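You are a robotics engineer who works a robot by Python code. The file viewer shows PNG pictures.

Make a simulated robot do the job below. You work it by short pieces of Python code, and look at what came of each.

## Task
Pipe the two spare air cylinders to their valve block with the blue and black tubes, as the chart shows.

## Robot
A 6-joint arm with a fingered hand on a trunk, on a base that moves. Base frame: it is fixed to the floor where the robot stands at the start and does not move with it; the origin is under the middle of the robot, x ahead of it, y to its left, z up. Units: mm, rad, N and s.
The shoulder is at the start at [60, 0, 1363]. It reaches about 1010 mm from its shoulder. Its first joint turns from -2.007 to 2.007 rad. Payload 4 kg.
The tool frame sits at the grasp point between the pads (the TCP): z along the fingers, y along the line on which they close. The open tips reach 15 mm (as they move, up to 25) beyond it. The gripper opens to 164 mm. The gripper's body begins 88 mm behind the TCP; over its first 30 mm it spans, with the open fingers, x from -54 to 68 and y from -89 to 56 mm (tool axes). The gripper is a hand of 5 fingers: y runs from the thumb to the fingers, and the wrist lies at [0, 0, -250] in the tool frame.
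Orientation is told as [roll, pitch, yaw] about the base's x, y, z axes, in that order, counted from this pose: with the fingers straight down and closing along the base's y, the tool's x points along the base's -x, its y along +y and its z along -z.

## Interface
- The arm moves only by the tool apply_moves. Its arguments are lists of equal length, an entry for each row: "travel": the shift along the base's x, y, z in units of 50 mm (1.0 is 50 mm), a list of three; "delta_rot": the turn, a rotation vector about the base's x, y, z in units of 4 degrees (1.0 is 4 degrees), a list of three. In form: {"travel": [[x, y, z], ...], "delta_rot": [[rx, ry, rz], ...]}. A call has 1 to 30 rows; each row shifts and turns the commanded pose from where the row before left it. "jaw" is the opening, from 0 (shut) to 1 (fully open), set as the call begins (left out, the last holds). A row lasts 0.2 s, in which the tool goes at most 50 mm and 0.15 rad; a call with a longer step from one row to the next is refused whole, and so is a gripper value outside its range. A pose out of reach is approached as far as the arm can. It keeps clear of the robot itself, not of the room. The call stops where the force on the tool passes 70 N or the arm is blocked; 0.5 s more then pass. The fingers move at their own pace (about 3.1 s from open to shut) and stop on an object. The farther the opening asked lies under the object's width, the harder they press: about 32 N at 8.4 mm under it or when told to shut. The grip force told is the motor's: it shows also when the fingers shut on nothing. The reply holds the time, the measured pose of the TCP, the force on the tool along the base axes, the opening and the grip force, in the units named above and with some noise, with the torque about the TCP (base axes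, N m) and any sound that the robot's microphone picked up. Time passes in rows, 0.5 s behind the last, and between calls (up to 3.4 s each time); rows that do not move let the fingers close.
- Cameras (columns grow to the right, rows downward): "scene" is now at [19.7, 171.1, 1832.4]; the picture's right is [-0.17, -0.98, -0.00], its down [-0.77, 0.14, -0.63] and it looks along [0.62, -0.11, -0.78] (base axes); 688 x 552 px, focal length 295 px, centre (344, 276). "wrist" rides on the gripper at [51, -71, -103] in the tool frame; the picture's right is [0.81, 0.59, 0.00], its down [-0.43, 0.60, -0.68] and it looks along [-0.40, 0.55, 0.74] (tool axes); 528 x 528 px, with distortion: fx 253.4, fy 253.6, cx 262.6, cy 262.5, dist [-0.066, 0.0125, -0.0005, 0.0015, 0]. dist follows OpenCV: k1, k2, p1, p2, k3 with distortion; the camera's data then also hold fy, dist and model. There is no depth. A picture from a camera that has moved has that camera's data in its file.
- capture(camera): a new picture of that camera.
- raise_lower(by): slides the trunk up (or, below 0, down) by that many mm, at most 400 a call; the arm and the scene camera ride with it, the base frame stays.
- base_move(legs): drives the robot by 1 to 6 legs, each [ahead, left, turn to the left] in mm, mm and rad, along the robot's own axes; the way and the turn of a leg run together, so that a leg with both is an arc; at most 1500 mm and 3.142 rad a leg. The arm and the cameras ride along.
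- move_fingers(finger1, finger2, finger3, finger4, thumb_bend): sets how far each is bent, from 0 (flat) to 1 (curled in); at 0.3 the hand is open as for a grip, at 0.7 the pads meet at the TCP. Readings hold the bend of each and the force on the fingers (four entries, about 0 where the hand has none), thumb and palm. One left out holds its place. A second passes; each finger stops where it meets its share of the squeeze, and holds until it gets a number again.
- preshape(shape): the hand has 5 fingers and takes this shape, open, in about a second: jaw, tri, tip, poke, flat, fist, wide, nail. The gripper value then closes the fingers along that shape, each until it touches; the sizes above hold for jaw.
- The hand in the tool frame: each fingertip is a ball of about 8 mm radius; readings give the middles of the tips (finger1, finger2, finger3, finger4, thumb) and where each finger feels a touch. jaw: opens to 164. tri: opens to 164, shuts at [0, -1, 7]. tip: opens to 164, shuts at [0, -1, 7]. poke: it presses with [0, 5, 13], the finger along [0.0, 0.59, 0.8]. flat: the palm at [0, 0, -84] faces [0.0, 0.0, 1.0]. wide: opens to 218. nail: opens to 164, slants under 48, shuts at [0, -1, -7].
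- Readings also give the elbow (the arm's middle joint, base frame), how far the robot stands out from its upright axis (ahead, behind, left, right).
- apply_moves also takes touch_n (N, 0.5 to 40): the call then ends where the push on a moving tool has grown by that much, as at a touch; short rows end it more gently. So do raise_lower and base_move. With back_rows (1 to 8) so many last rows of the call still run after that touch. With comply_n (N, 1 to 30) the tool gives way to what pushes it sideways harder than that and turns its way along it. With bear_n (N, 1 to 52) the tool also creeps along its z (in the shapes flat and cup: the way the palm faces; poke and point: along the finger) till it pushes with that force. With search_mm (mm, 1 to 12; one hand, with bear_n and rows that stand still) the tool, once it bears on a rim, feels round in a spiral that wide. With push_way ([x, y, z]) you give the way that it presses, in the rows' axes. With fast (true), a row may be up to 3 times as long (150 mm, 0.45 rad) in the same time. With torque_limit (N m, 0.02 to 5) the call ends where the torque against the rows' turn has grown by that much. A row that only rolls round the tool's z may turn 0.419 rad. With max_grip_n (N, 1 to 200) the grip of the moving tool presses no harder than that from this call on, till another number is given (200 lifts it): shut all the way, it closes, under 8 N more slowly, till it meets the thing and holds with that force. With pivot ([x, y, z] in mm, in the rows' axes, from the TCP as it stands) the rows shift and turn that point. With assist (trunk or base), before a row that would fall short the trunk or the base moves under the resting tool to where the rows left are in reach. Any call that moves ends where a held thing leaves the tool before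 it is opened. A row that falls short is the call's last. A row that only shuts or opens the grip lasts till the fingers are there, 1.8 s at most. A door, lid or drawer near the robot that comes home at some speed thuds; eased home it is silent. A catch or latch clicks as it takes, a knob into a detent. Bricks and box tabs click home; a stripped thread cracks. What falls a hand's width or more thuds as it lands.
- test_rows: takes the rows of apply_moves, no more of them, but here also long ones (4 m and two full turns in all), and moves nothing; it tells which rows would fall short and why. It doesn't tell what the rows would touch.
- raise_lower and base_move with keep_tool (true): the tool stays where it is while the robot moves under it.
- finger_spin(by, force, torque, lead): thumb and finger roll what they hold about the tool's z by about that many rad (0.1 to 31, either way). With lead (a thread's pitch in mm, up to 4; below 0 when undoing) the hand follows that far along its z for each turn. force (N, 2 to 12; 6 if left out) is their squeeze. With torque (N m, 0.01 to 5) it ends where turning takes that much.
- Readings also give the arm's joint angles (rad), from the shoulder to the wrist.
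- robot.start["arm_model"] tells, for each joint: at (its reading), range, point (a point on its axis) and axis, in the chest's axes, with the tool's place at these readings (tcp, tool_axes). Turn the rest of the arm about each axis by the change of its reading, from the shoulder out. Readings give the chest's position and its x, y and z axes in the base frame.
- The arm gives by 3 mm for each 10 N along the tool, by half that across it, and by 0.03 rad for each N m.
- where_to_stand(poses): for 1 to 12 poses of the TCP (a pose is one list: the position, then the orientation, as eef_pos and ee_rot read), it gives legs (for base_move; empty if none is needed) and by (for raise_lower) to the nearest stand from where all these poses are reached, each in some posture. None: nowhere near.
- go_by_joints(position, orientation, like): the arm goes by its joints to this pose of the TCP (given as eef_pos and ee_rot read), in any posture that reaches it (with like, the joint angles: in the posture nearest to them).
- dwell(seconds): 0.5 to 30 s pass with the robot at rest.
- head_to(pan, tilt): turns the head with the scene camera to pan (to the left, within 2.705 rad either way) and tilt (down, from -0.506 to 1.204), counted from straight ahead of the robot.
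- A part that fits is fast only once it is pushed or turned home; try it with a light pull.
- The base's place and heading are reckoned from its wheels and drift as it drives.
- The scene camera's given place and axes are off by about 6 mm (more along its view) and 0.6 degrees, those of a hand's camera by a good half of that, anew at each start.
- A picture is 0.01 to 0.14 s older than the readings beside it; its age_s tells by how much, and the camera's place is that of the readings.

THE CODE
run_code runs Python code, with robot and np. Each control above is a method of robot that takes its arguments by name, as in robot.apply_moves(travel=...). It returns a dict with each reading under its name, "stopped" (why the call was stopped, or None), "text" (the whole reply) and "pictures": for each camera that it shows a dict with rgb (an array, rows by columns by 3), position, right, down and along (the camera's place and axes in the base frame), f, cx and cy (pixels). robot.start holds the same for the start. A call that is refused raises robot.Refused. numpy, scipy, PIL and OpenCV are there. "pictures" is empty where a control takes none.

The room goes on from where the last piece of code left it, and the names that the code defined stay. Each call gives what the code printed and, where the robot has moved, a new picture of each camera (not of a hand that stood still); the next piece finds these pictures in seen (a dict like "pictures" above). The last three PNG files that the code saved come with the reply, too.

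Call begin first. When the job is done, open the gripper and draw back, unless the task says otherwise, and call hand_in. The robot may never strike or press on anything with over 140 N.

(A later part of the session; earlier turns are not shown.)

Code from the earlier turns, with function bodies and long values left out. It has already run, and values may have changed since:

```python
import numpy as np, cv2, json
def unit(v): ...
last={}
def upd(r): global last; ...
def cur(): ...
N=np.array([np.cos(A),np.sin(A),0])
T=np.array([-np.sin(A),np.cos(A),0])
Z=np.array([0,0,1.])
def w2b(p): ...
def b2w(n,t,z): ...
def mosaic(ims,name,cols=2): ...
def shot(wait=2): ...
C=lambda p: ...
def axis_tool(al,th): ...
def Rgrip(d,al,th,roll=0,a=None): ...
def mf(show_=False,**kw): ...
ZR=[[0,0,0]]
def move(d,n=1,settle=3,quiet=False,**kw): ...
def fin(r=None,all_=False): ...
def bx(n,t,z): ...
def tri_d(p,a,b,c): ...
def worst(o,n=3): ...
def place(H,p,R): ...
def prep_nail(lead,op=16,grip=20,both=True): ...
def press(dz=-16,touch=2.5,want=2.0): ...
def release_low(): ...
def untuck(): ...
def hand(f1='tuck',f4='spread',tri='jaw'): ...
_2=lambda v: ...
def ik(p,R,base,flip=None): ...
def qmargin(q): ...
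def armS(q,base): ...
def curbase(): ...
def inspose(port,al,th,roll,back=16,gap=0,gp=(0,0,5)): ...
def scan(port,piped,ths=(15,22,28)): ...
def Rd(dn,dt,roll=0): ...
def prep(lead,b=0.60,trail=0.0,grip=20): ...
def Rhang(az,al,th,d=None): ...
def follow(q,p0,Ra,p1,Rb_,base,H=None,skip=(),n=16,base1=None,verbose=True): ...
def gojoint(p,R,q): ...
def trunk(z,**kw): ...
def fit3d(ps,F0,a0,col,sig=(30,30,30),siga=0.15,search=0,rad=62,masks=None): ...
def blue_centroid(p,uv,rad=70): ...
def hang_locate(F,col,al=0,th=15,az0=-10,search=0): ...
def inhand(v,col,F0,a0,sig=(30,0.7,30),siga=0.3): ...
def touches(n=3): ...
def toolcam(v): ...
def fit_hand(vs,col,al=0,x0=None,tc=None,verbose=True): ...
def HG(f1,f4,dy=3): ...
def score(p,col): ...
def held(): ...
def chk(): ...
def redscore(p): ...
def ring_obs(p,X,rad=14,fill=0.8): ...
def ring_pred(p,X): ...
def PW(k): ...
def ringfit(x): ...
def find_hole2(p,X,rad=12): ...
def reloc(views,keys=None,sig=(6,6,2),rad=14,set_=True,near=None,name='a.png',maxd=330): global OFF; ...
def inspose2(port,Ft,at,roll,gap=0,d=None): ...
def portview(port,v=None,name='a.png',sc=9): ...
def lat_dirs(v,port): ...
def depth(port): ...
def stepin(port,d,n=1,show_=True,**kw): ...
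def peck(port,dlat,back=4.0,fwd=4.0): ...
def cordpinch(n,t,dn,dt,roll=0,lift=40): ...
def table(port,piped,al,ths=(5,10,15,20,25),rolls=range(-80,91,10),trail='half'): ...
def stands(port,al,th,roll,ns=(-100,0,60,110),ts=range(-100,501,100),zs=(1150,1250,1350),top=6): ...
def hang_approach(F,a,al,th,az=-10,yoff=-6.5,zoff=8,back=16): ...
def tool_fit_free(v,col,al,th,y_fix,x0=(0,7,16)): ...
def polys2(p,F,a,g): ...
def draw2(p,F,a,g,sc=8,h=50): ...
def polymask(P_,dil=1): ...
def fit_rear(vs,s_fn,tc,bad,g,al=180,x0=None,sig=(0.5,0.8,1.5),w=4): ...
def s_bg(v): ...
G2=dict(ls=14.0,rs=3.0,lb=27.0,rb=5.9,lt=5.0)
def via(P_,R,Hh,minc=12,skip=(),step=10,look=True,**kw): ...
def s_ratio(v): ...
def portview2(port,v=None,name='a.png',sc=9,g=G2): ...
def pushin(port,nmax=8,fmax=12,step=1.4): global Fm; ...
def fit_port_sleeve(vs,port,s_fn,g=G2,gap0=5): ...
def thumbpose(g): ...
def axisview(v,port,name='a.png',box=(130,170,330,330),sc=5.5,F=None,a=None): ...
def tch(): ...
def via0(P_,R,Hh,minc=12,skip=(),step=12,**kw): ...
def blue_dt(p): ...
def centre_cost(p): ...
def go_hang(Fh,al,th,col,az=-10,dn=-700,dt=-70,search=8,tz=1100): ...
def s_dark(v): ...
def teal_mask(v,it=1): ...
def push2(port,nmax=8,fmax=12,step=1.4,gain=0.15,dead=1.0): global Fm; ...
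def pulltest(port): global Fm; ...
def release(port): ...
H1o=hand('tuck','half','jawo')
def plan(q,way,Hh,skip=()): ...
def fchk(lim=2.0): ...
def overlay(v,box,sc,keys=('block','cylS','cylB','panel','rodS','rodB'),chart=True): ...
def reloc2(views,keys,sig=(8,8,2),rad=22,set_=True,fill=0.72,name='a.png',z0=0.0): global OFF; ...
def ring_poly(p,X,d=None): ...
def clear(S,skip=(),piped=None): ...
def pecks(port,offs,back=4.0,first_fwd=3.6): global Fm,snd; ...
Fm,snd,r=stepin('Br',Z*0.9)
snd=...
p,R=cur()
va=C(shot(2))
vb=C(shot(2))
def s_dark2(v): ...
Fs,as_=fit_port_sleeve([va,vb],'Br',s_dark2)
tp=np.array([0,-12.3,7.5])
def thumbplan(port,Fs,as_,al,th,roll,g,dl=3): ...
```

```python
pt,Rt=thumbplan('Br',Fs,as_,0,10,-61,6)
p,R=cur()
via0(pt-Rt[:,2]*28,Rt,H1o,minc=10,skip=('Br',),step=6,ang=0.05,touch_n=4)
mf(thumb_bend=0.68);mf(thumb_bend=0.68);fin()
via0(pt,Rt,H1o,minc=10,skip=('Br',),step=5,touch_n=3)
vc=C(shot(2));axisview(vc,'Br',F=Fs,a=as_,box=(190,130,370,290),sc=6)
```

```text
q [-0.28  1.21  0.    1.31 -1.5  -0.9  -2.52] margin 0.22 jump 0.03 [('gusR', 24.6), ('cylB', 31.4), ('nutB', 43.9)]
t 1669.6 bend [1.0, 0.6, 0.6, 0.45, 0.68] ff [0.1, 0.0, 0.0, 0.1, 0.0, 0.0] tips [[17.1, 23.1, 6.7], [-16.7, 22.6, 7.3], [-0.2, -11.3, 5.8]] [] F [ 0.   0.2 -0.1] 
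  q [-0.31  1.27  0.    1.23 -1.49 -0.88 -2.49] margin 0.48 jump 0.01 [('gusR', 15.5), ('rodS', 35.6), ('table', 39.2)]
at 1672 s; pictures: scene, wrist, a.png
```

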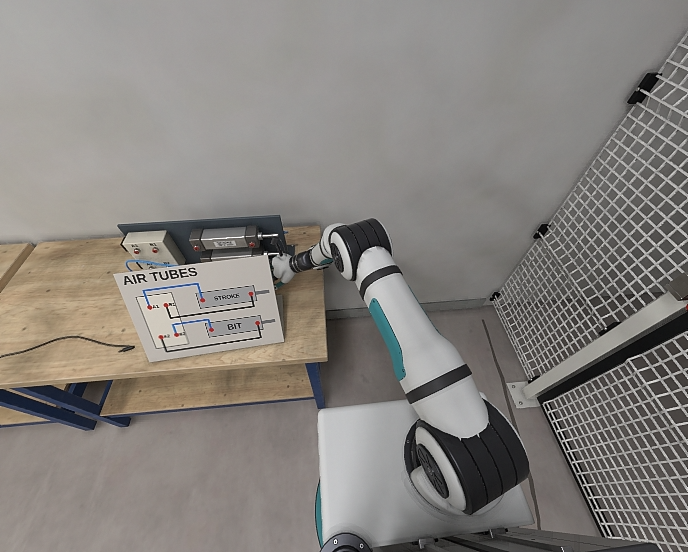

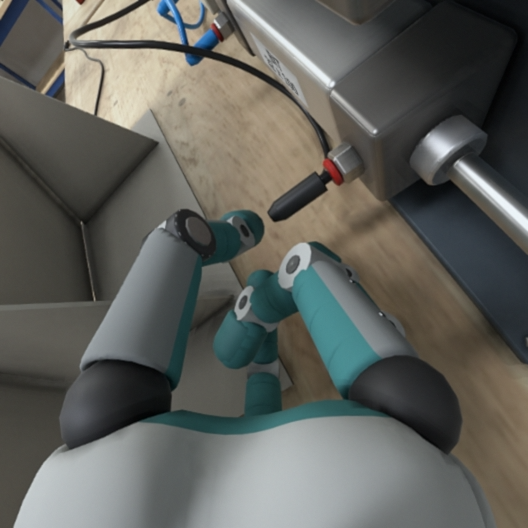

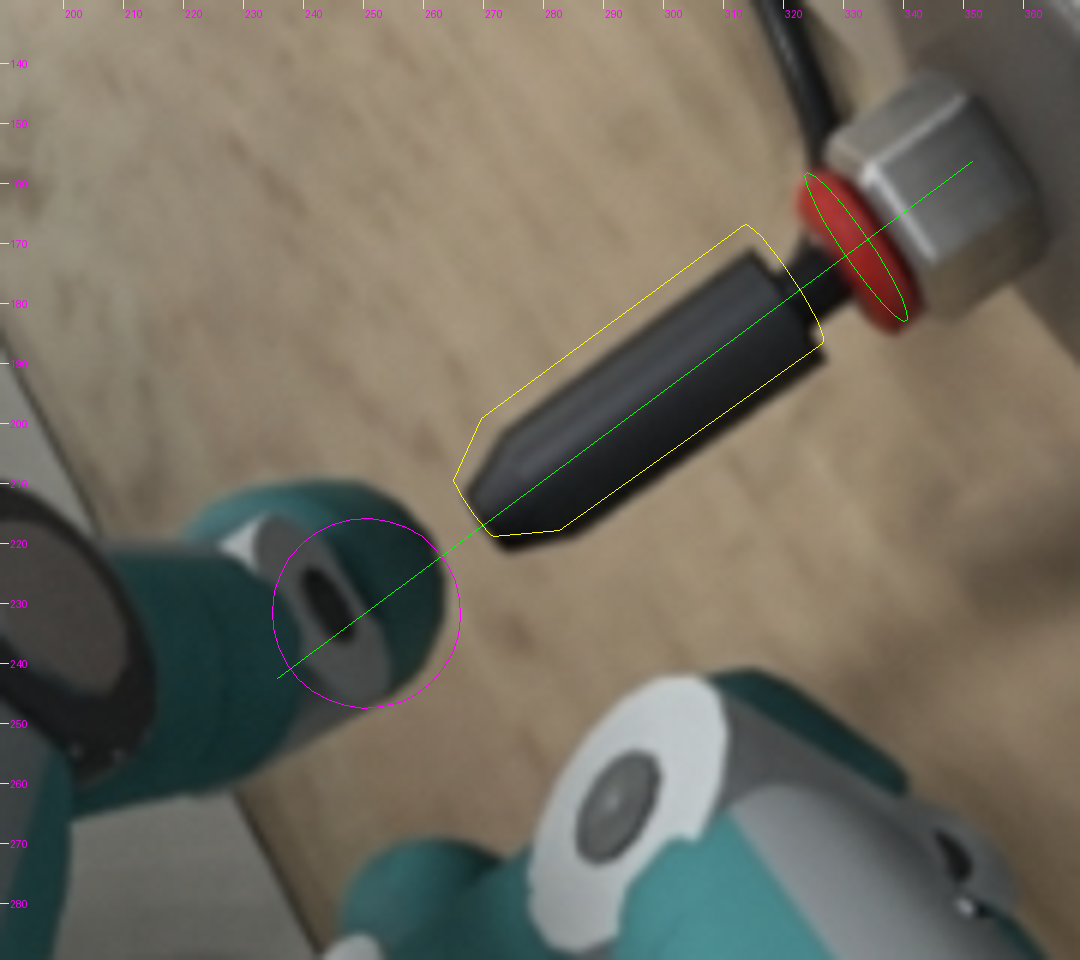

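```python
los,perp=lat_dirs(vc,'Br')
def thumbpush(port,nmax=16,fmax=20):
    global Fm,snd
    R=cur()[1];seen_=False
    for i in range(nmax):
        r=upd(robot.apply_moves(travel=[list(N*(1.2 if seen_ else 1.6)/50)]+ZR*4,delta_rot=ZR*5))
        Fm=w2b(r.get('mean force',r['contact_force']));snd=[l for l in r['text'].split('\n') if l.startswith('heard')];t_=tch()
        cd=w2b(R@(np.array(t_[4])-last['fingertips'][4])).round(1) if t_ and t_[4] else None
        print('F',Fm.round(1),'thumb',last['fingertips'][4],'contact',cd,snd or '')
        if Fm[0]<-2: seen_=True
        if abs(Fm[0])>fmax or snd or (seen_ and abs(Fm[0])<1): break
move(-perp*2.3,quiet=True)
thumbpush('Br')
vc=C(shot(2));axisview(vc,'Br',box=(190,130,370,290),sc=6)
```

```text
F [-0.2  0.  -0. ] thumb [-0.2, -11.3, 5.8] contact None 
F [-0.1  0.1 -0. ] thumb [-0.2, -11.3, 5.8] contact None 
F [ 0.  -0.1 -0. ] thumb [-0.2, -11.3, 5.8] contact None 
F [-0.5  0.1  0.2] thumb [-0.2, -11.3, 5.8] contact None 
F [-2.6 -0.   0.3] thumb [0.2, -12.8, 5.9] contact [ 5.9  1.1 -0.1] 
F [-4.3 -0.2  0.4] thumb [-0.3, -10.1, 5.0] contact [6.3 0.4 0.1] 
F [-1.1 -3.1 -1.3] thumb [-0.3, -5.6, 5.5] contact [6.  7.2 2.9] 
F [-2.9 -5.  -1.2] thumb [-0.1, -9.5, 5.2] contact [5.8 6.6 0.1] 
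F [-3.3 -5.6 -1.4] thumb [0.0, -11.9, 3.8] contact [ 6.2  6.8 -0.8] 
F [-6.1 -8.4 -1.8] thumb [0.0, -10.4, 6.0] contact [6.3 6.7 0.3] 
F [-6.4 -7.4 -1.9] thumb [-0.1, -6.4, 5.6] contact [4.7 6.2 1.4] 
F [-2.4 -8.  -2.4] thumb [-0.2, -8.9, 7.9] contact [ 4.4  6.5 -0.3] 
F [-3.6 -7.4 -1.3] thumb [-0.4, -10.3, 6.5] contact [3.4 5.9 0.5] 
F [-4.6 -8.6 -2. ] thumb [0.1, -9.7, 3.9] contact [2.3 9.  1.2] 
F [-3.  -8.6 -2. ] thumb [0.2, -11.3, 5.0] contact [0.6 7.  0.7] 
F [-3.2 -9.3 -1.9] thumb [0.5, -11.4, 4.7] contact [0.9 8.8 0.9]
at 1697 s; pictures: scene, wrist, a.png
```

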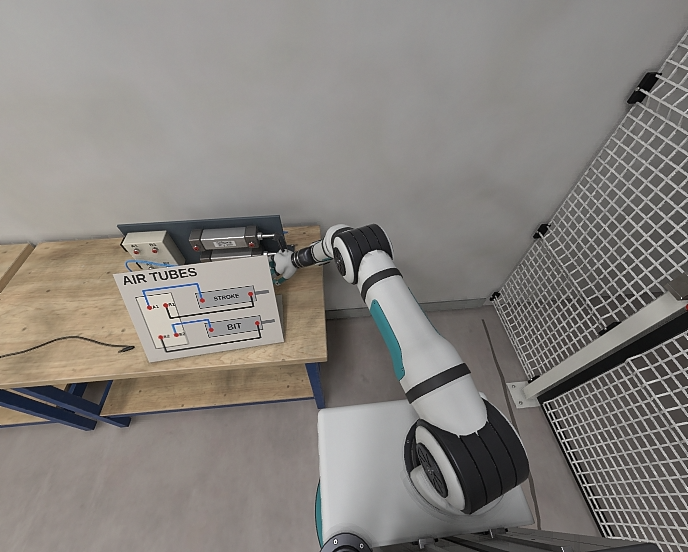

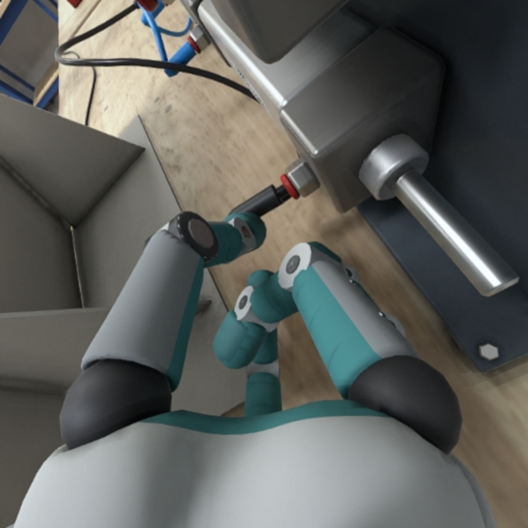

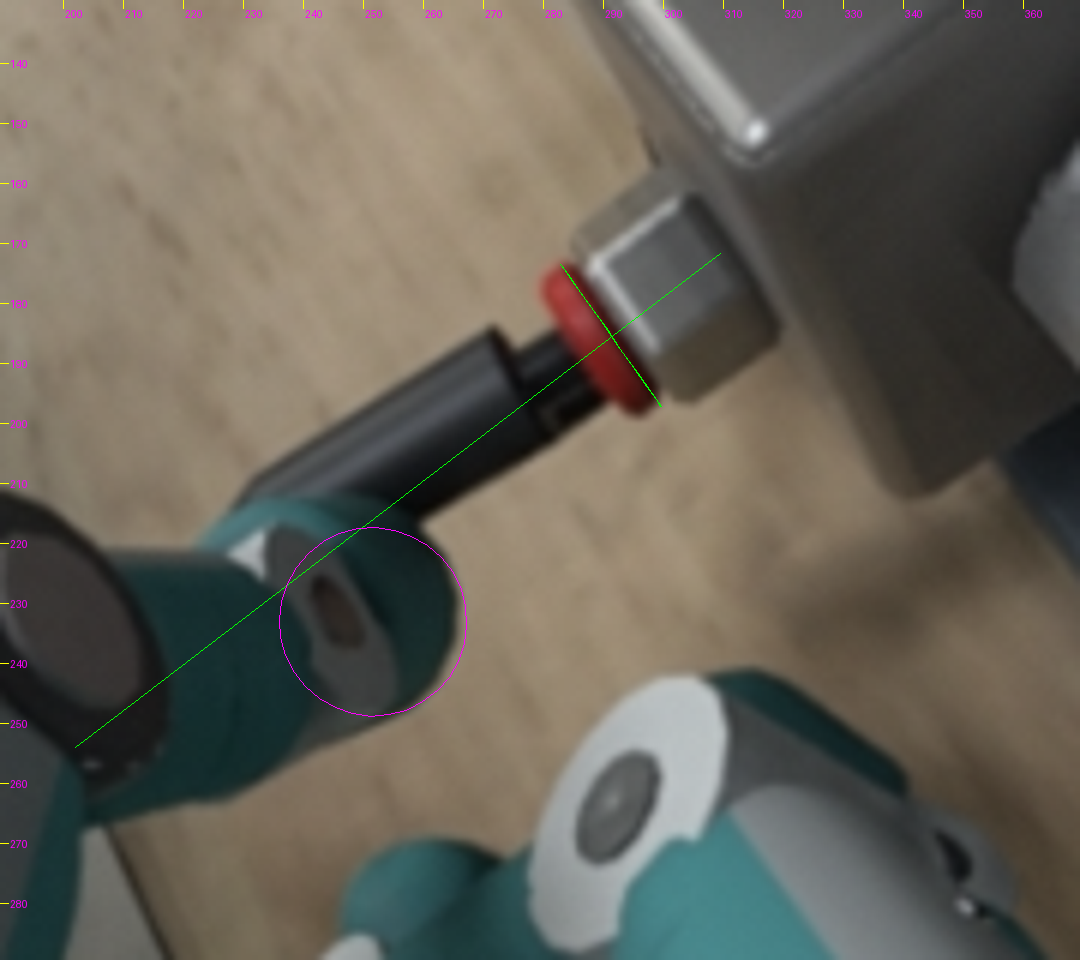

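```python
move(-T*3-Z*0.5,2,quiet=True)
move(-N*20,5,quiet=True);fin()
move(T*5.5+Z*1.5,2,quiet=True)
vc=C(shot(2));axisview(vc,'Br',box=(190,130,370,290),sc=6)
```

```text
t 1699.9 bend [1.0, 0.6, 0.6, 0.45, 0.68] ff [0.0, 0.0, 0.1, 0.0, 0.0, 0.1] tips [[17.1, 23.1, 6.7], [-16.7, 22.6, 7.3], [0.1, -11.7, 7.0]] [] F [0.  0.3 0.2]
at 1702 s; pictures: scene, wrist, a.png
```

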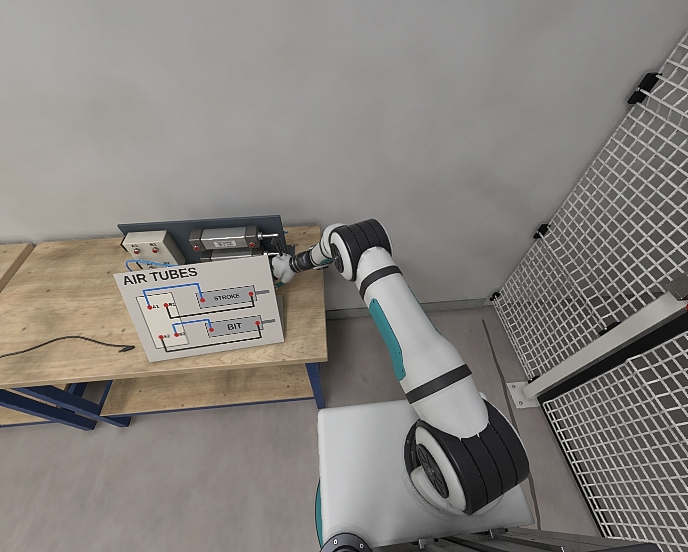

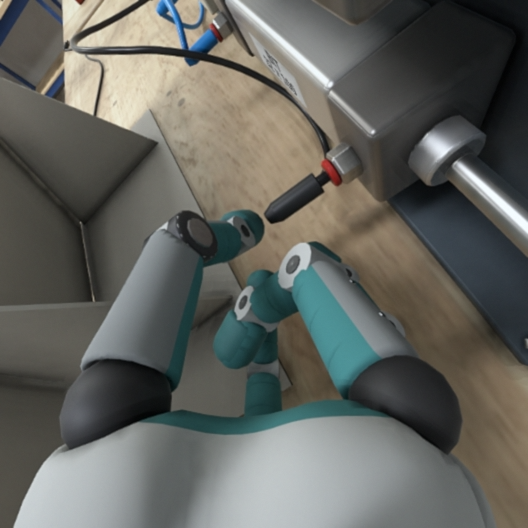

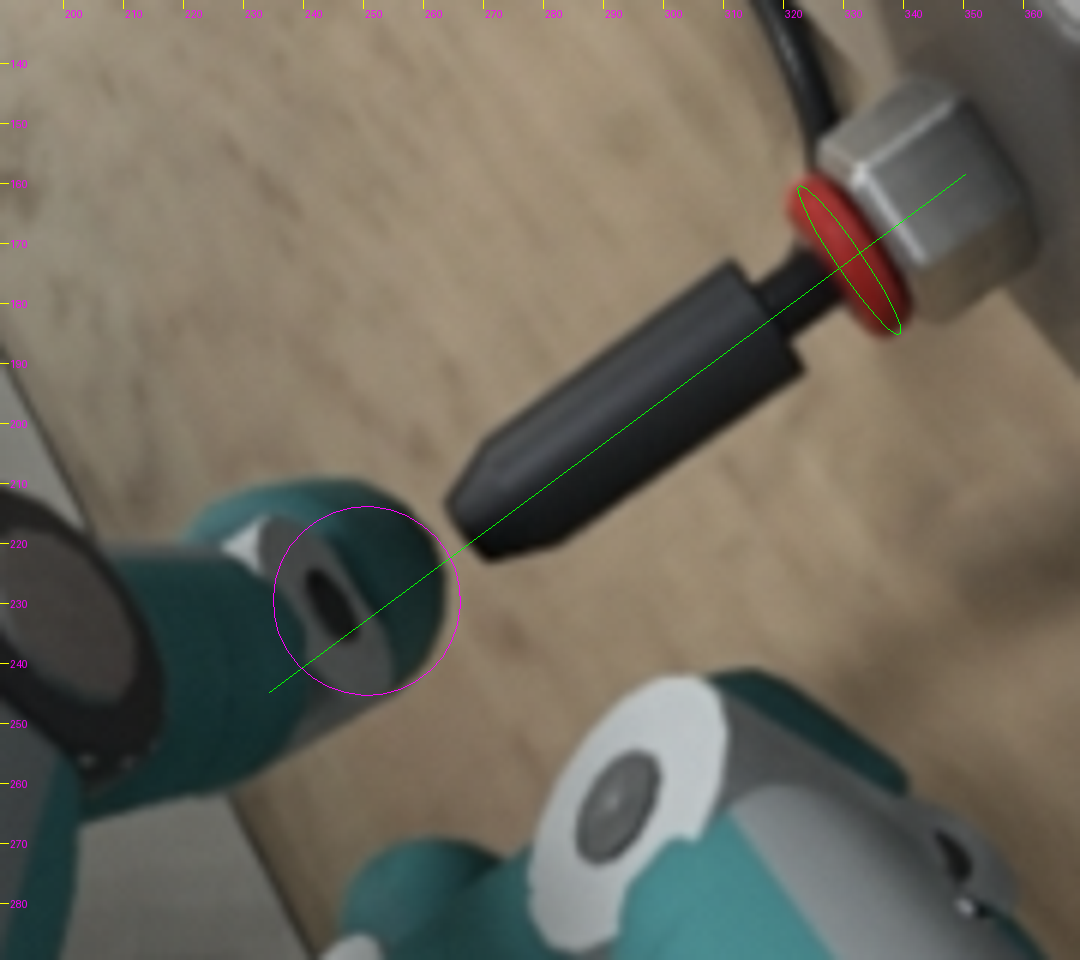

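```python
Fs,as_=fit_port_sleeve([vc],'Br',s_dark2,gap0=6)
mf(thumb_bend=0.6);mf(thumb_bend=0.6)
at=axis_tool(0,15);Ft=np.array([0,2.5,6.3])+at*17.5
pg,Rg=inspose2('Br',Ft,at,-61,gap=6.3);pg=pg+b2w(0,0.3,-1.0)
p,R=cur()
via0(p-R[:,2]*24,R,H1o,minc=8,skip=('Br',),step=6,touch_n=3)
via0(pg-Rg[:,2]*22,Rg,H1o,minc=8,skip=('Br',),step=6,ang=0.05,touch_n=3)
via0(pg,Rg,H1o,minc=8,skip=('Br',),step=5,touch_n=3)
v,im=portview2('Br');los,perp=lat_dirs(v,'Br');print(depth('Br'));fin()
```

```text
gap,dt,dz,tilt [ 4.48  0.74 -0.72 -0.02  0.  ]
  q [-0.29  1.22  0.    1.3  -1.5  -0.89 -2.52] margin 0.49 jump 0.0 [('gusR', 16.4), ('rodS', 34.3), ('table', 38.6)]
  q [-0.3   1.22  0.    1.28 -1.41 -0.83 -2.55] margin 0.46 jump 0.01 [('cylB', 22.3), ('gusR', 24.5), ('nutB', 34.6)]
  q [-0.33  1.27  0.    1.21 -1.41 -0.81 -2.52] margin 0.44 jump 0.01 [('cylB', 14.5), ('rodS', 24.8), ('Sr', 27.9)]
[ 6.59  0.05 -0.12]
t 1711.3 bend [1.0, 0.6, 0.6, 0.45, 0.6] ff [0.1, 0.0, 0.0, 0.1, 0.0, 0.1] tips [[17.1, 23.1, 6.7], [-16.7, 22.6, 7.3], [-1.1, -28.0, 6.7]] [] F [-0.2  0.  -0. ]
at 1711 s; pictures: scene, wrist, a.png
```

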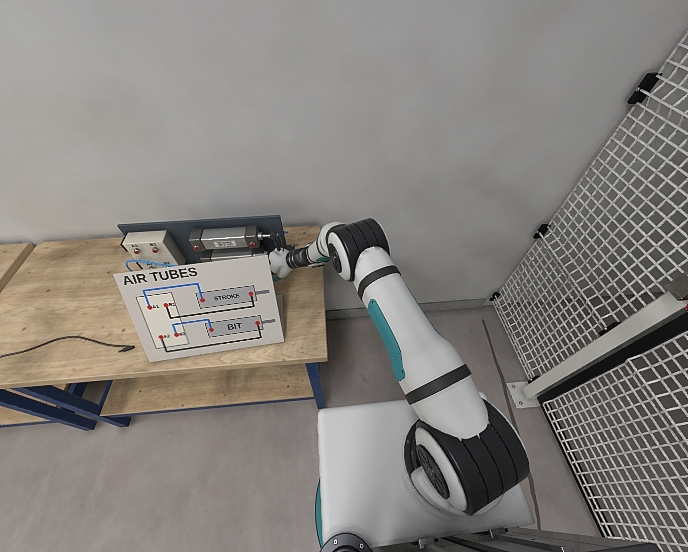

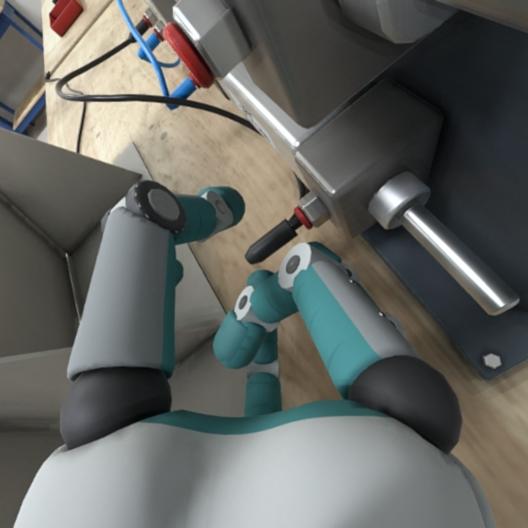

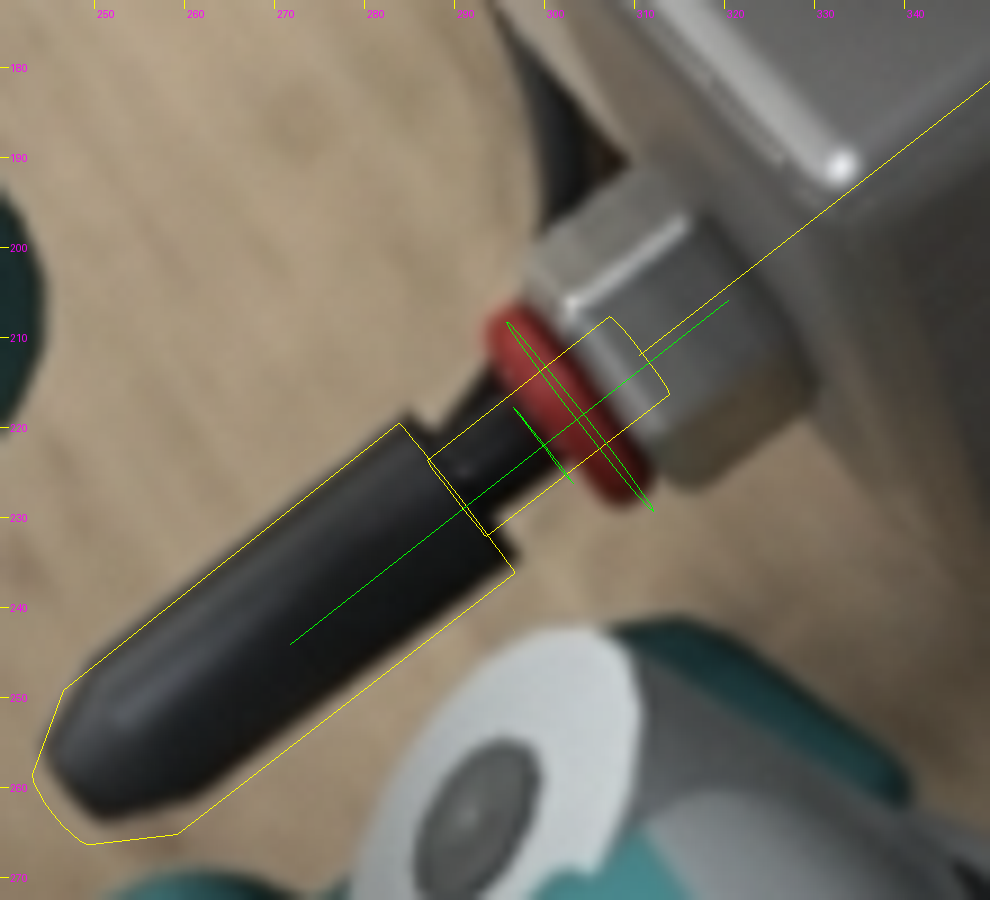

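```python
move(perp*0.6+N*0.6+los*1.0,quiet=True)
mf(finger2=0.63,finger3=0.63,thumb_bend=0.66);fin()
for i in range(4): mf(finger2=0.69,finger3=0.69,thumb_bend=0.70);fin()
v,im=portview2('Br')
```

```text
t 1713.1 bend [1.0, 0.63, 0.63, 0.45, 0.66] ff [0.1, 0.1, 0.0, 0.0, 0.1, 0.0] tips [[12.9, 18.4, 6.0], [-13.0, 17.8, 7.2], [0.0, -15.4, 6.8]] [] F [0.1 0.3 0. ] 
t 1714.3 bend [1.0, 0.64, 0.64, 0.45, 0.7] ff [0.0, 3.4, 3.1, 0.1, 4.0, 0.1] tips [[10.2, 14.3, 9.8], [-10.5, 13.4, 10.4], [0.2, -8.1, 6.3]] ['touch: [-, [9.7, 8.9, 12.8], [-7.7, 7.6, 11.0], -, [-0.7, -3.6, 9.7]]'] F [-0.7 -1.2  0.1] 
t 1715.4 bend [1.0, 0.66, 0.65, 0.45, 0.69] ff [0.1, 4.0, 3.0, 0.1, 3.1, 0.0] tips [[8.0, 12.9, 9.0], [-9.6, 11.7, 9.7], [-0.5, -10.3, 6.5]] ['touch: [-, [7.8, 5.5, 11.3], [-7.6, 5.2, 11.4], -, [-1.2, -5.0, 9.9]]'] F [-1.9 -3.9  0.4] 
t 1716.4 bend [1.0, 0.66, 0.65, 0.45, 0.7] ff [0.0, 7.8, 3.9, 0.1, 9.0, 0.1] tips [[7.8, 12.7, 9.0], [-10.0, 12.7, 8.9], [0.3, -8.1, 7.3]] ['touch: [-, [7.7, 8.1, 11.1], [-6.2, 8.1, 10.5], -, [-1.6, -3.1, 9.9]]'] F [-1.6 -4.1  0.5] 
t 1717.3 bend [1.0, 0.67, 0.66, 0.45, 0.69] ff [0.1, 6.7, 4.3, 0.0, 7.2, 0.1] tips [[8.3, 10.6, 8.0], [-9.7, 11.5, 9.1], [0.1, -10.7, 7.2]] ['touch: [-, [8.4, 4.4, 10.3], [-7.4, 4.8, 9.1], -, [0.1, -6.3, 10.2]]'] F [-1.1 -4.6  0.3]
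at 1719 s; pictures: scene, wrist, a.png
```

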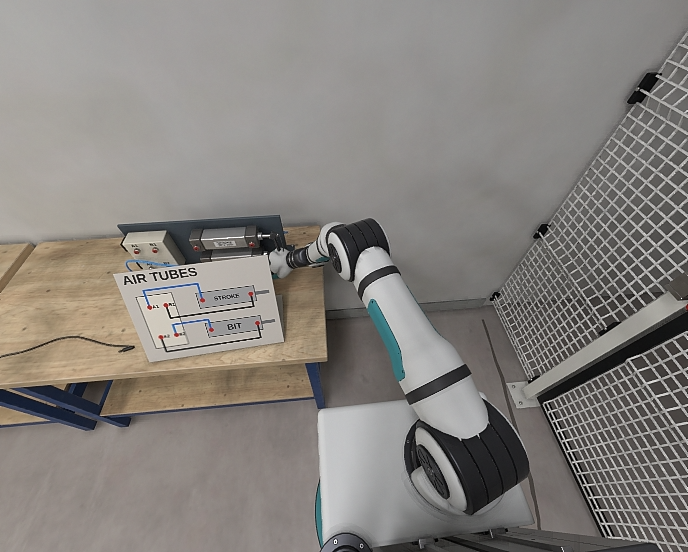

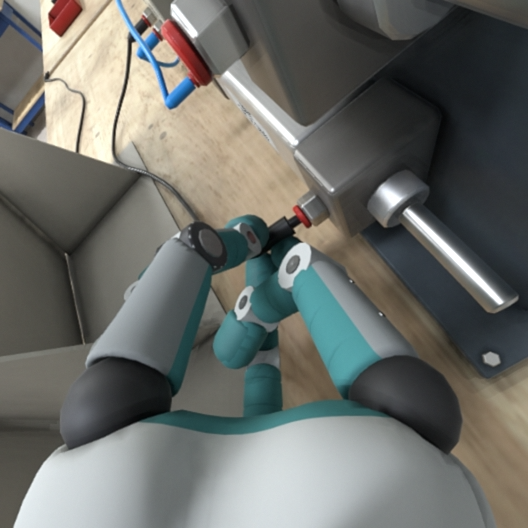

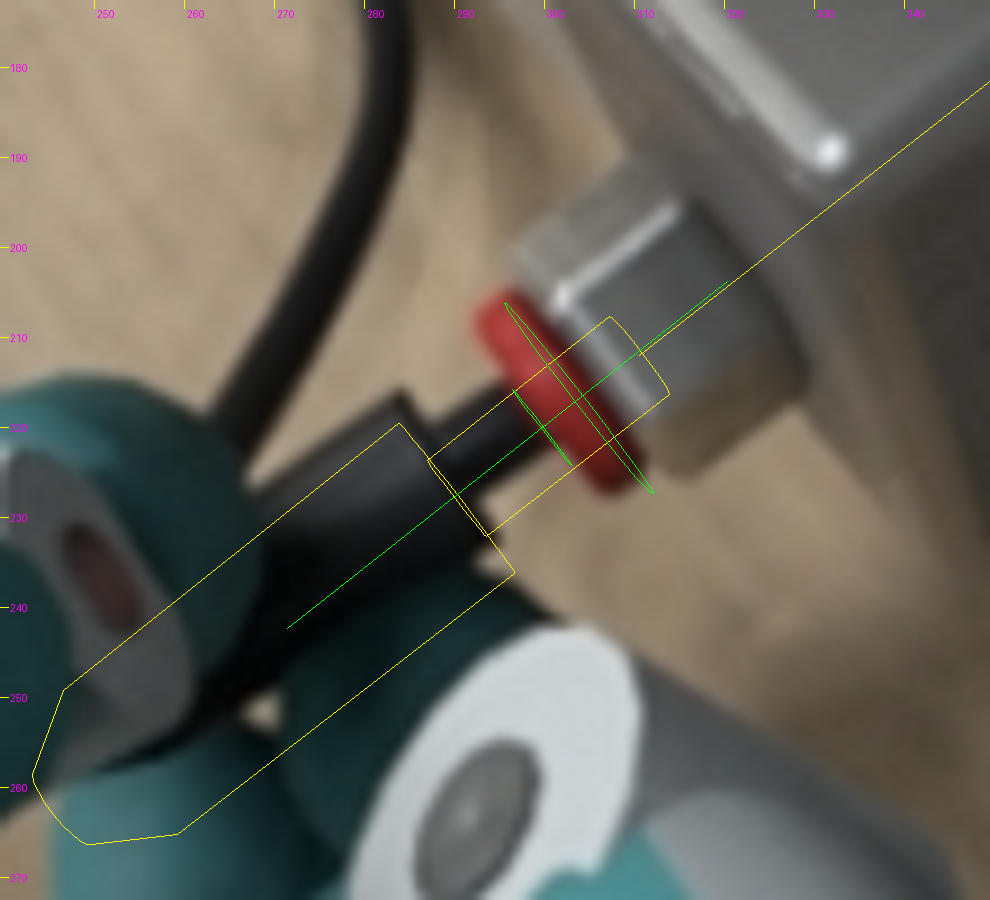

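```python
mf(finger2=0.62,finger3=0.62,thumb_bend=0.64);mf(finger2=0.62,finger3=0.62,thumb_bend=0.64);fin()
R=cur()[1];bz=unit(R[:,2]-(R[:,2]@N)*N)
move(bz*4.0,2,quiet=True);v0_=C(shot(1))
for i in range(4): mf(finger2=0.69,finger3=0.69,thumb_bend=0.70);fin()
_,im0=portview2('Br',v0_,None,7);v,im=portview2('Br',None,None,7);mosaic([im0,im],'a.png',2)
```

```text
t 1721.2 bend [1.0, 0.62, 0.62, 0.45, 0.64] ff [0.1, 0.0, 0.1, 0.1, 0.0, 0.1] tips [[13.9, 20.4, 7.5], [-14.4, 20.0, 7.3], [0.3, -21.1, 7.5]] [] F [-0.1  0.1 -0.2] 
t 1723.9 bend [1.0, 0.63, 0.64, 0.45, 0.7] ff [0.0, 3.9, 2.6, 0.0, 5.6, 0.0] tips [[10.4, 15.2, 9.8], [-9.7, 14.0, 9.7], [0.3, -9.0, 7.0]] ['touch: [-, [10.0, 8.4, 9.8], [-7.1, 7.8, 8.8], -, [1.1, -2.8, 7.2]]'] F [-0.1 -0.9 -0.2] 
t 1724.8 bend [1.0, 0.64, 0.65, 0.45, 0.7] ff [0.0, 5.5, 5.1, 0.0, 8.3, 0.1] tips [[9.4, 14.0, 9.9], [-8.9, 12.6, 10.0], [-0.3, -9.0, 8.0]] ['touch: [-, [8.6, 9.5, 9.3], [-7.5, 8.2, 9.3], -, [0.1, -4.0, 8.7]]'] F [-0.7 -1.5 -0.1] 
t 1726.1 bend [1.0, 0.65, 0.66, 0.45, 0.7] ff [0.0, 5.8, 3.9, 0.0, 7.2, 0.0] tips [[7.3, 14.5, 8.8], [-8.4, 12.4, 8.6], [0.3, -10.7, 8.0]] ['touch: [-, [8.2, 8.0, 9.7], [-7.2, 7.2, 6.8], -, [0.2, -3.4, 8.1]]'] F [-0.2 -2.   0.2] 
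t 1727.1 bend [1.0, 0.65, 0.65, 0.45, 0.7] ff [0.1, 5.1, 6.5, 0.0, 10.6, 0.0] tips [[7.3, 14.5, 8.8], [-8.6, 10.8, 9.4], [-0.1, -9.1, 7.7]] ['touch: [-, [8.6, 9.5, 8.2], [-7.9, 6.5, 7.1], -, [0.4, -4.6, 6.9]]'] F [ 0.7 -0.3  0.1]
at 1728 s; pictures: scene, wrist, a.png
```

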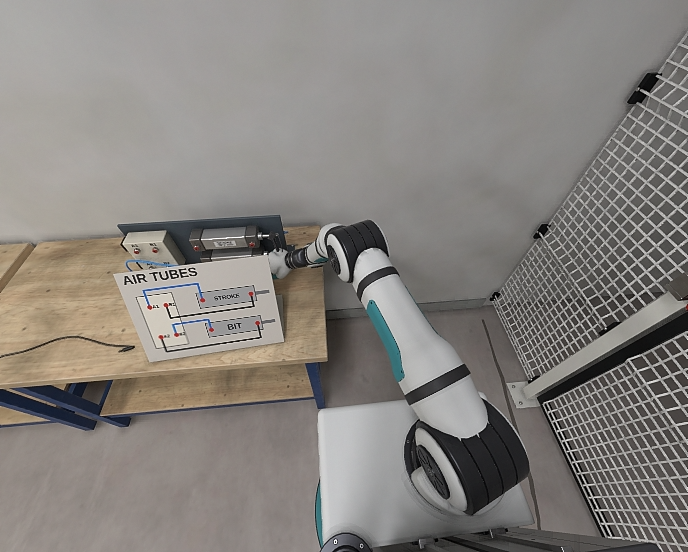

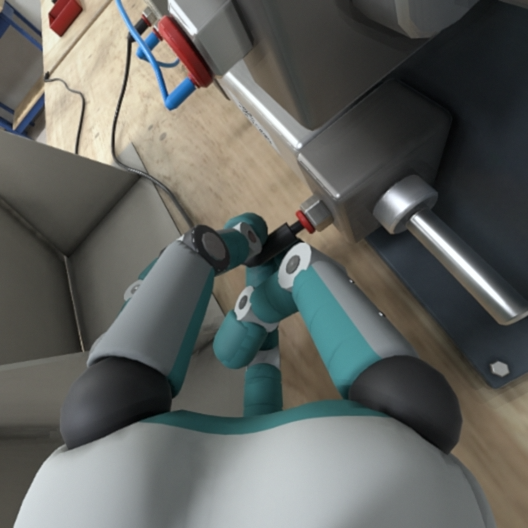

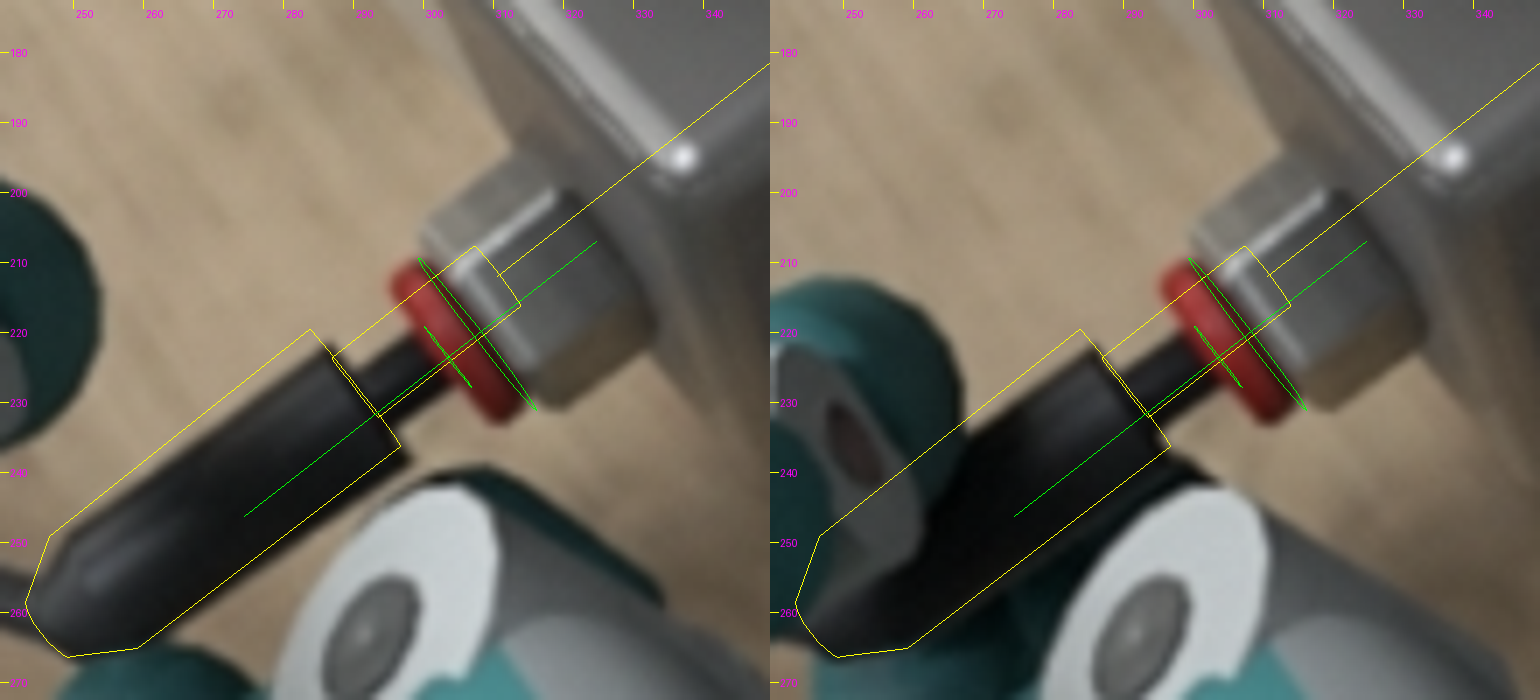

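```python
move(bz*1.0,1,quiet=True)
for i in range(3): mf(thumb_bend=0.70);fin()
if last['finger forces'][4]<15:
    for i in range(2): mf(thumb_bend=0.72);fin()
v,im=portview2('Br')
```

```text
t 1729.4 bend [1.0, 0.65, 0.65, 0.45, 0.7] ff [0.0, 5.1, 6.5, 0.1, 10.7, 0.0] tips [[7.3, 14.5, 8.8], [-8.6, 10.8, 9.4], [-0.3, -9.4, 8.9]] ['touch: [-, [8.1, 8.5, 8.7], [-8.1, 7.3, 7.9], -, [0.0, -4.4, 7.4]]'] F [-0.1 -0.7  1. ] 
t 1730.3 bend [1.0, 0.65, 0.65, 0.45, 0.7] ff [0.0, 5.0, 6.5, 0.0, 10.5, 0.0] tips [[7.3, 14.5, 8.8], [-8.6, 10.8, 9.4], [-0.3, -9.4, 8.9]] ['touch: [-, [7.6, 8.1, 9.0], [-7.6, 6.5, 6.5], -, [0.3, -3.1, 7.1]]'] F [-0.5 -0.7  0.8] 
t 1731.2 bend [1.0, 0.65, 0.65, 0.45, 0.7] ff [0.0, 5.0, 6.4, 0.0, 10.6, 0.1] tips [[7.3, 14.5, 8.8], [-8.6, 10.8, 9.4], [-0.3, -9.4, 8.9]] ['touch: [-, [8.2, 7.9, 9.6], [-8.0, 6.6, 7.2], -, [0.4, -3.9, 7.2]]'] F [-0.6 -0.8  1. ] 
t 1732.5 bend [1.0, 0.65, 0.66, 0.45, 0.7] ff [0.1, 6.3, 5.1, 0.0, 9.5, 0.0] tips [[7.3, 14.5, 8.8], [-8.2, 12.4, 8.4], [0.1, -9.0, 7.6]] ['touch: [-, [8.1, 7.5, 8.0], [-7.1, 7.0, 6.7], -, [-0.4, -3.1, 7.4]]'] F [-0.1 -0.7  0.1] 
t 1733.4 bend [1.0, 0.65, 0.66, 0.45, 0.68] ff [0.0, 5.9, 6.0, 0.0, 15.4, 0.0] tips [[7.3, 14.9, 9.0], [-8.4, 11.5, 9.1], [-0.3, -6.1, 3.9]] ['touch: [-, [7.4, 10.6, 7.1], [-6.9, 8.7, 3.3], -, [-0.1, -0.7, 2.8]]'] F [-0.3  1.  -0.1]
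at 1734 s; pictures: scene, wrist, a.png
```

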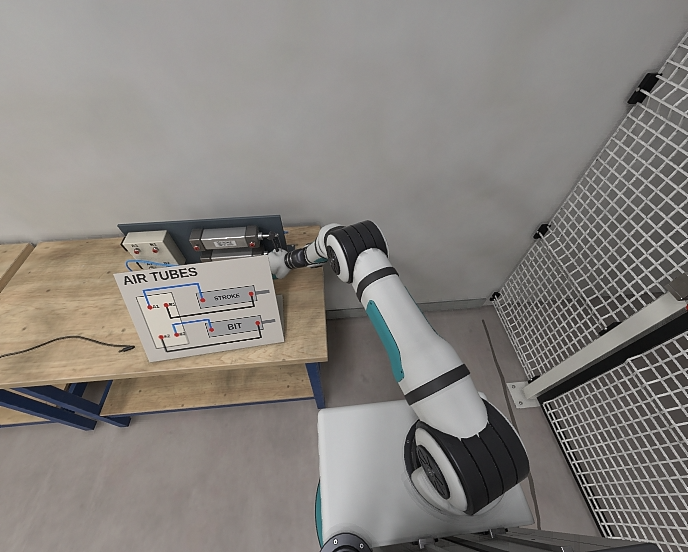

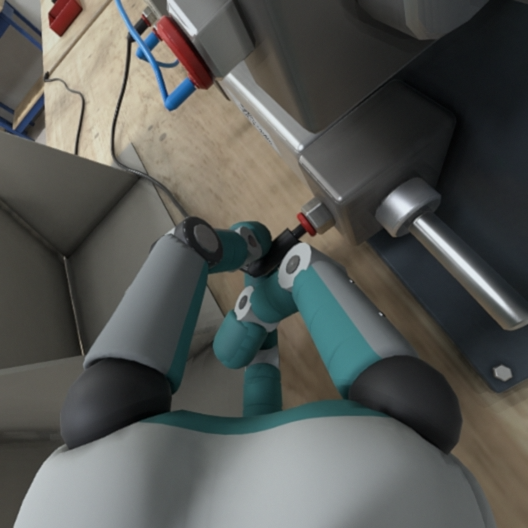

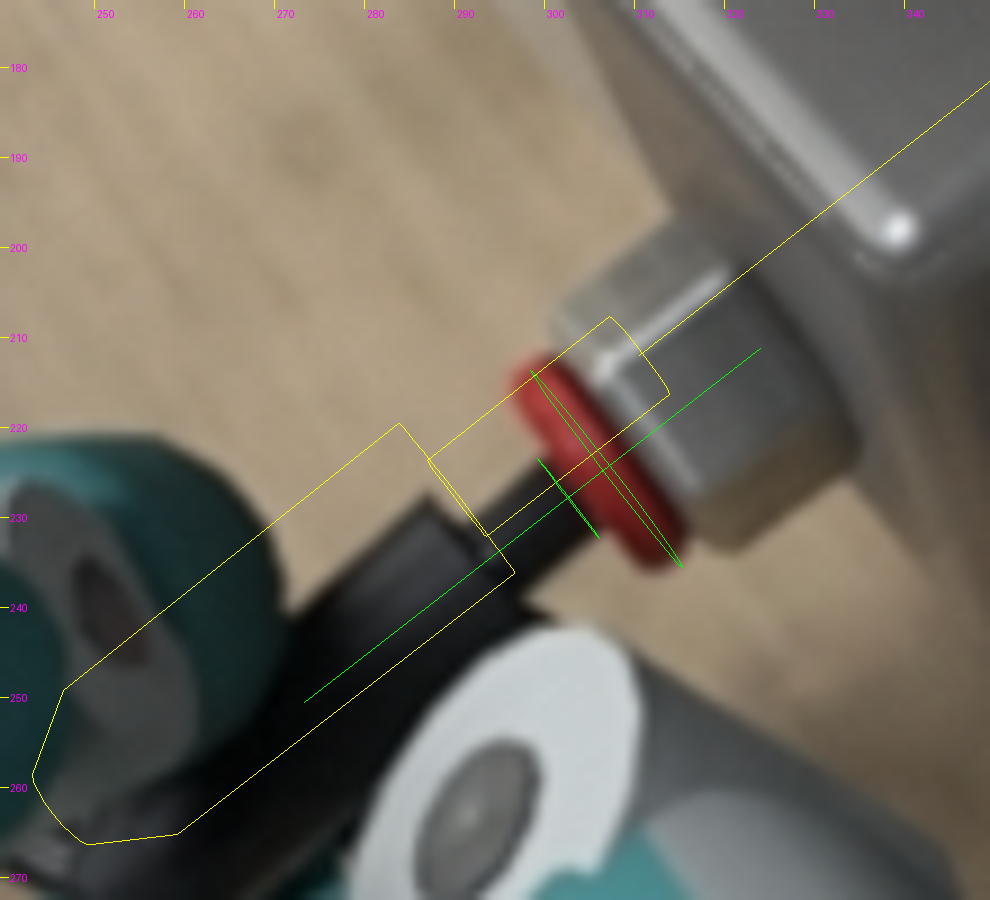

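```python
Fm,snd,r=stepin('Br',-bz*1.8)
for i in range(8):
    Fm,snd,r=stepin('Br',N*1.2)
    if abs(Fm[0])>10 or snd or np.hypot(Fm[1],Fm[2])>3.5 or r['stopped']: break
fin();v,im=portview2('Br')
```

```text
tip [ 8.6  5.6 -3.8] F [ 1.   5.3 -0.1] lat(los,perp) [2.7 4.5] ff [6.1, 6.2, 15.3]  
tip [ 8.8  5.7 -3.6] F [-0.6  4.5  0.4] lat(los,perp) [1.8 4.1] ff [6.1, 6.4, 15.3]  
t 1736.1 bend [1.0, 0.65, 0.66, 0.45, 0.68] ff [0.0, 6.1, 6.4, 0.0, 15.3, 0.0] tips [[7.3, 14.9, 9.0], [-8.4, 11.5, 9.1], [-0.3, -6.1, 3.9]] ['touch: [-, [7.4, 9.9, 7.3], [-7.3, 9.5, 3.6], -, [-0.1, -0.9, 3.8]]'] F [-0.6  4.5  0.4]
at 1737 s; pictures: scene, wrist, a.png
```

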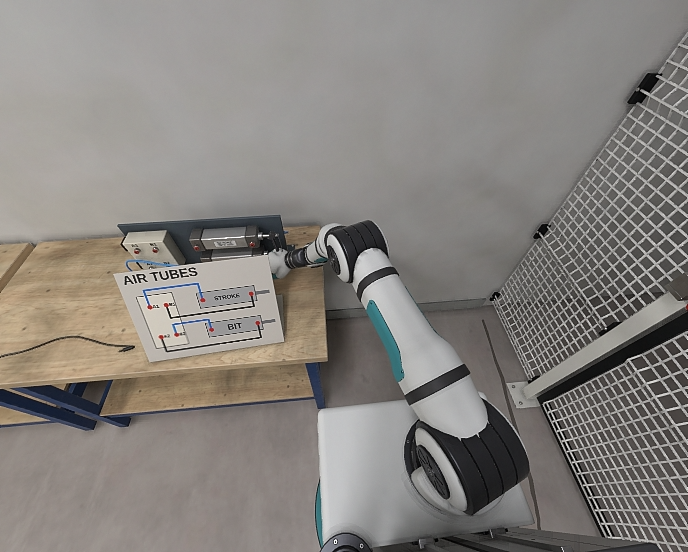

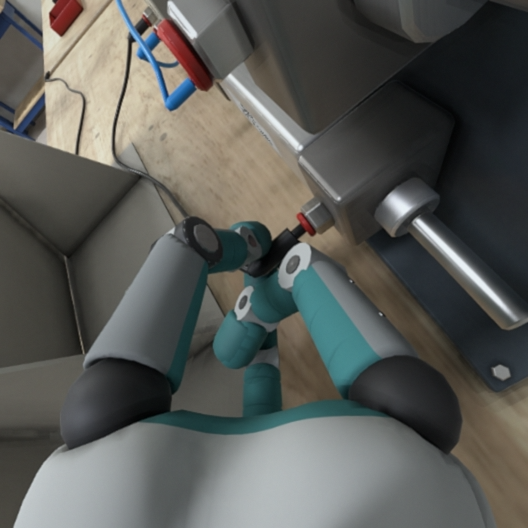

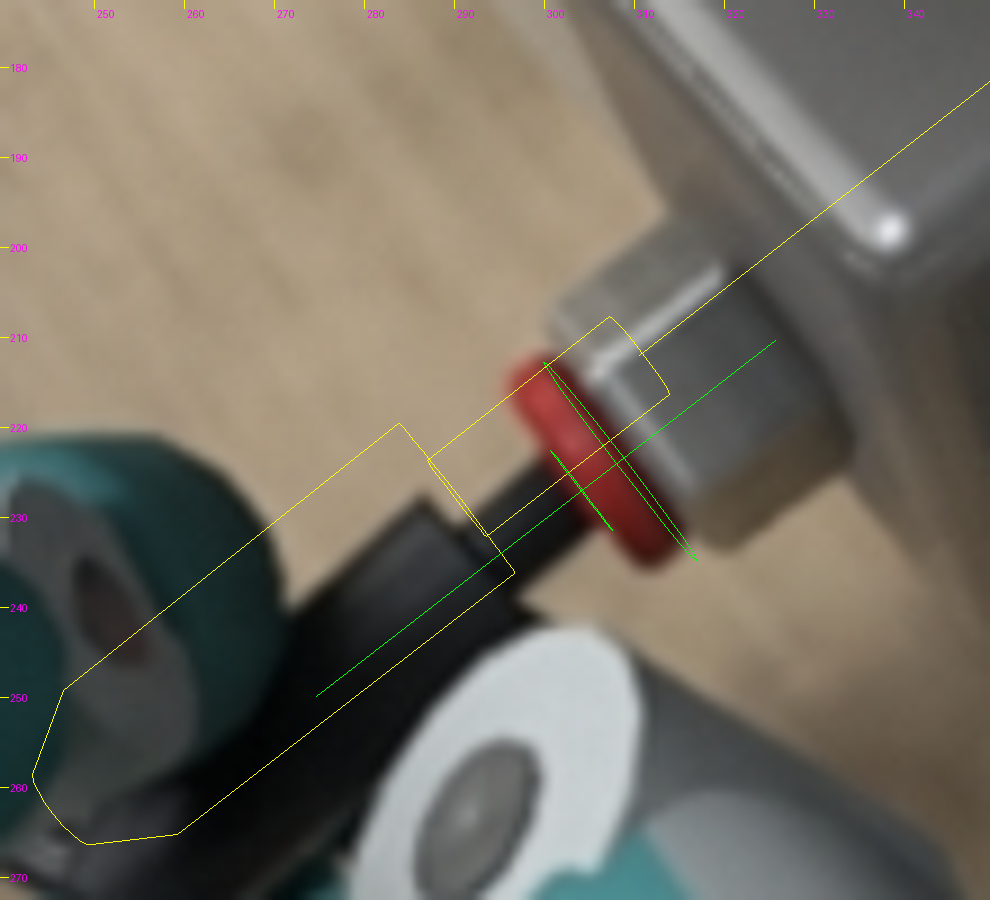

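```python
Fm,snd,r=stepin('Br',T*2.0)
Fm,snd,r=stepin('Br',T*1.5)
for i in range(8):
    Fm,snd,r=stepin('Br',N*1.2)
    if abs(Fm[0])>10 or snd or np.hypot(Fm[1],Fm[2])>4 or r['stopped']: break
fin();v,im=portview2('Br')
```

```text
tip [ 6.9  6.6 -3.4] F [-1.6  2.2 -0.1] lat(los,perp) [1.2 1.9] ff [6.0, 6.0, 15.0]  
tip [ 8.1  8.1 -3.1] F [-1.2  2.   0.3] lat(los,perp) [0.7 1.9] ff [5.7, 4.6, 13.0]  
tip [ 7.6  8.6 -3.9] F [-3.8  2.8  1.1] lat(los,perp) [0.5 3. ] ff [5.6, 4.7, 14.3]  
tip [ 7.7  8.6 -3.9] F [-4.8  3.1  0.7] lat(los,perp) [0.9 3. ] ff [5.6, 4.8, 14.2]  
tip [ 8.5  8.8 -4.3] F [-8.3  2.8  1. ] lat(los,perp) [0.5 2.9] ff [5.6, 4.7, 14.9]  
tip [ 9.1  9.2 -4.5] F [-9.8  3.   1.8] lat(los,perp) [-0.1  3.4] ff [5.6, 4.4, 14.8]  
tip [10.2  8.8 -4.4] F [-9.5  4.4  0.6] lat(los,perp) [1.6 4.1] ff [5.2, 3.8, 13.4]  
t 1744.3 bend [1.0, 0.66, 0.67, 0.45, 0.67] ff [0.0, 5.2, 3.8, 0.1, 13.4, 0.1] tips [[4.7, 14.4, 7.8], [-11.9, 6.8, 8.1], [0.0, -4.6, 3.0]] ['touch: [-, [5.3, 11.0, 2.4], [-10.6, 7.6, -0.8], -, [0.7, 0.2, 0.1]]'] F [-9.5  4.4  0.6]
at 1745 s; pictures: scene, wrist, a.png
```

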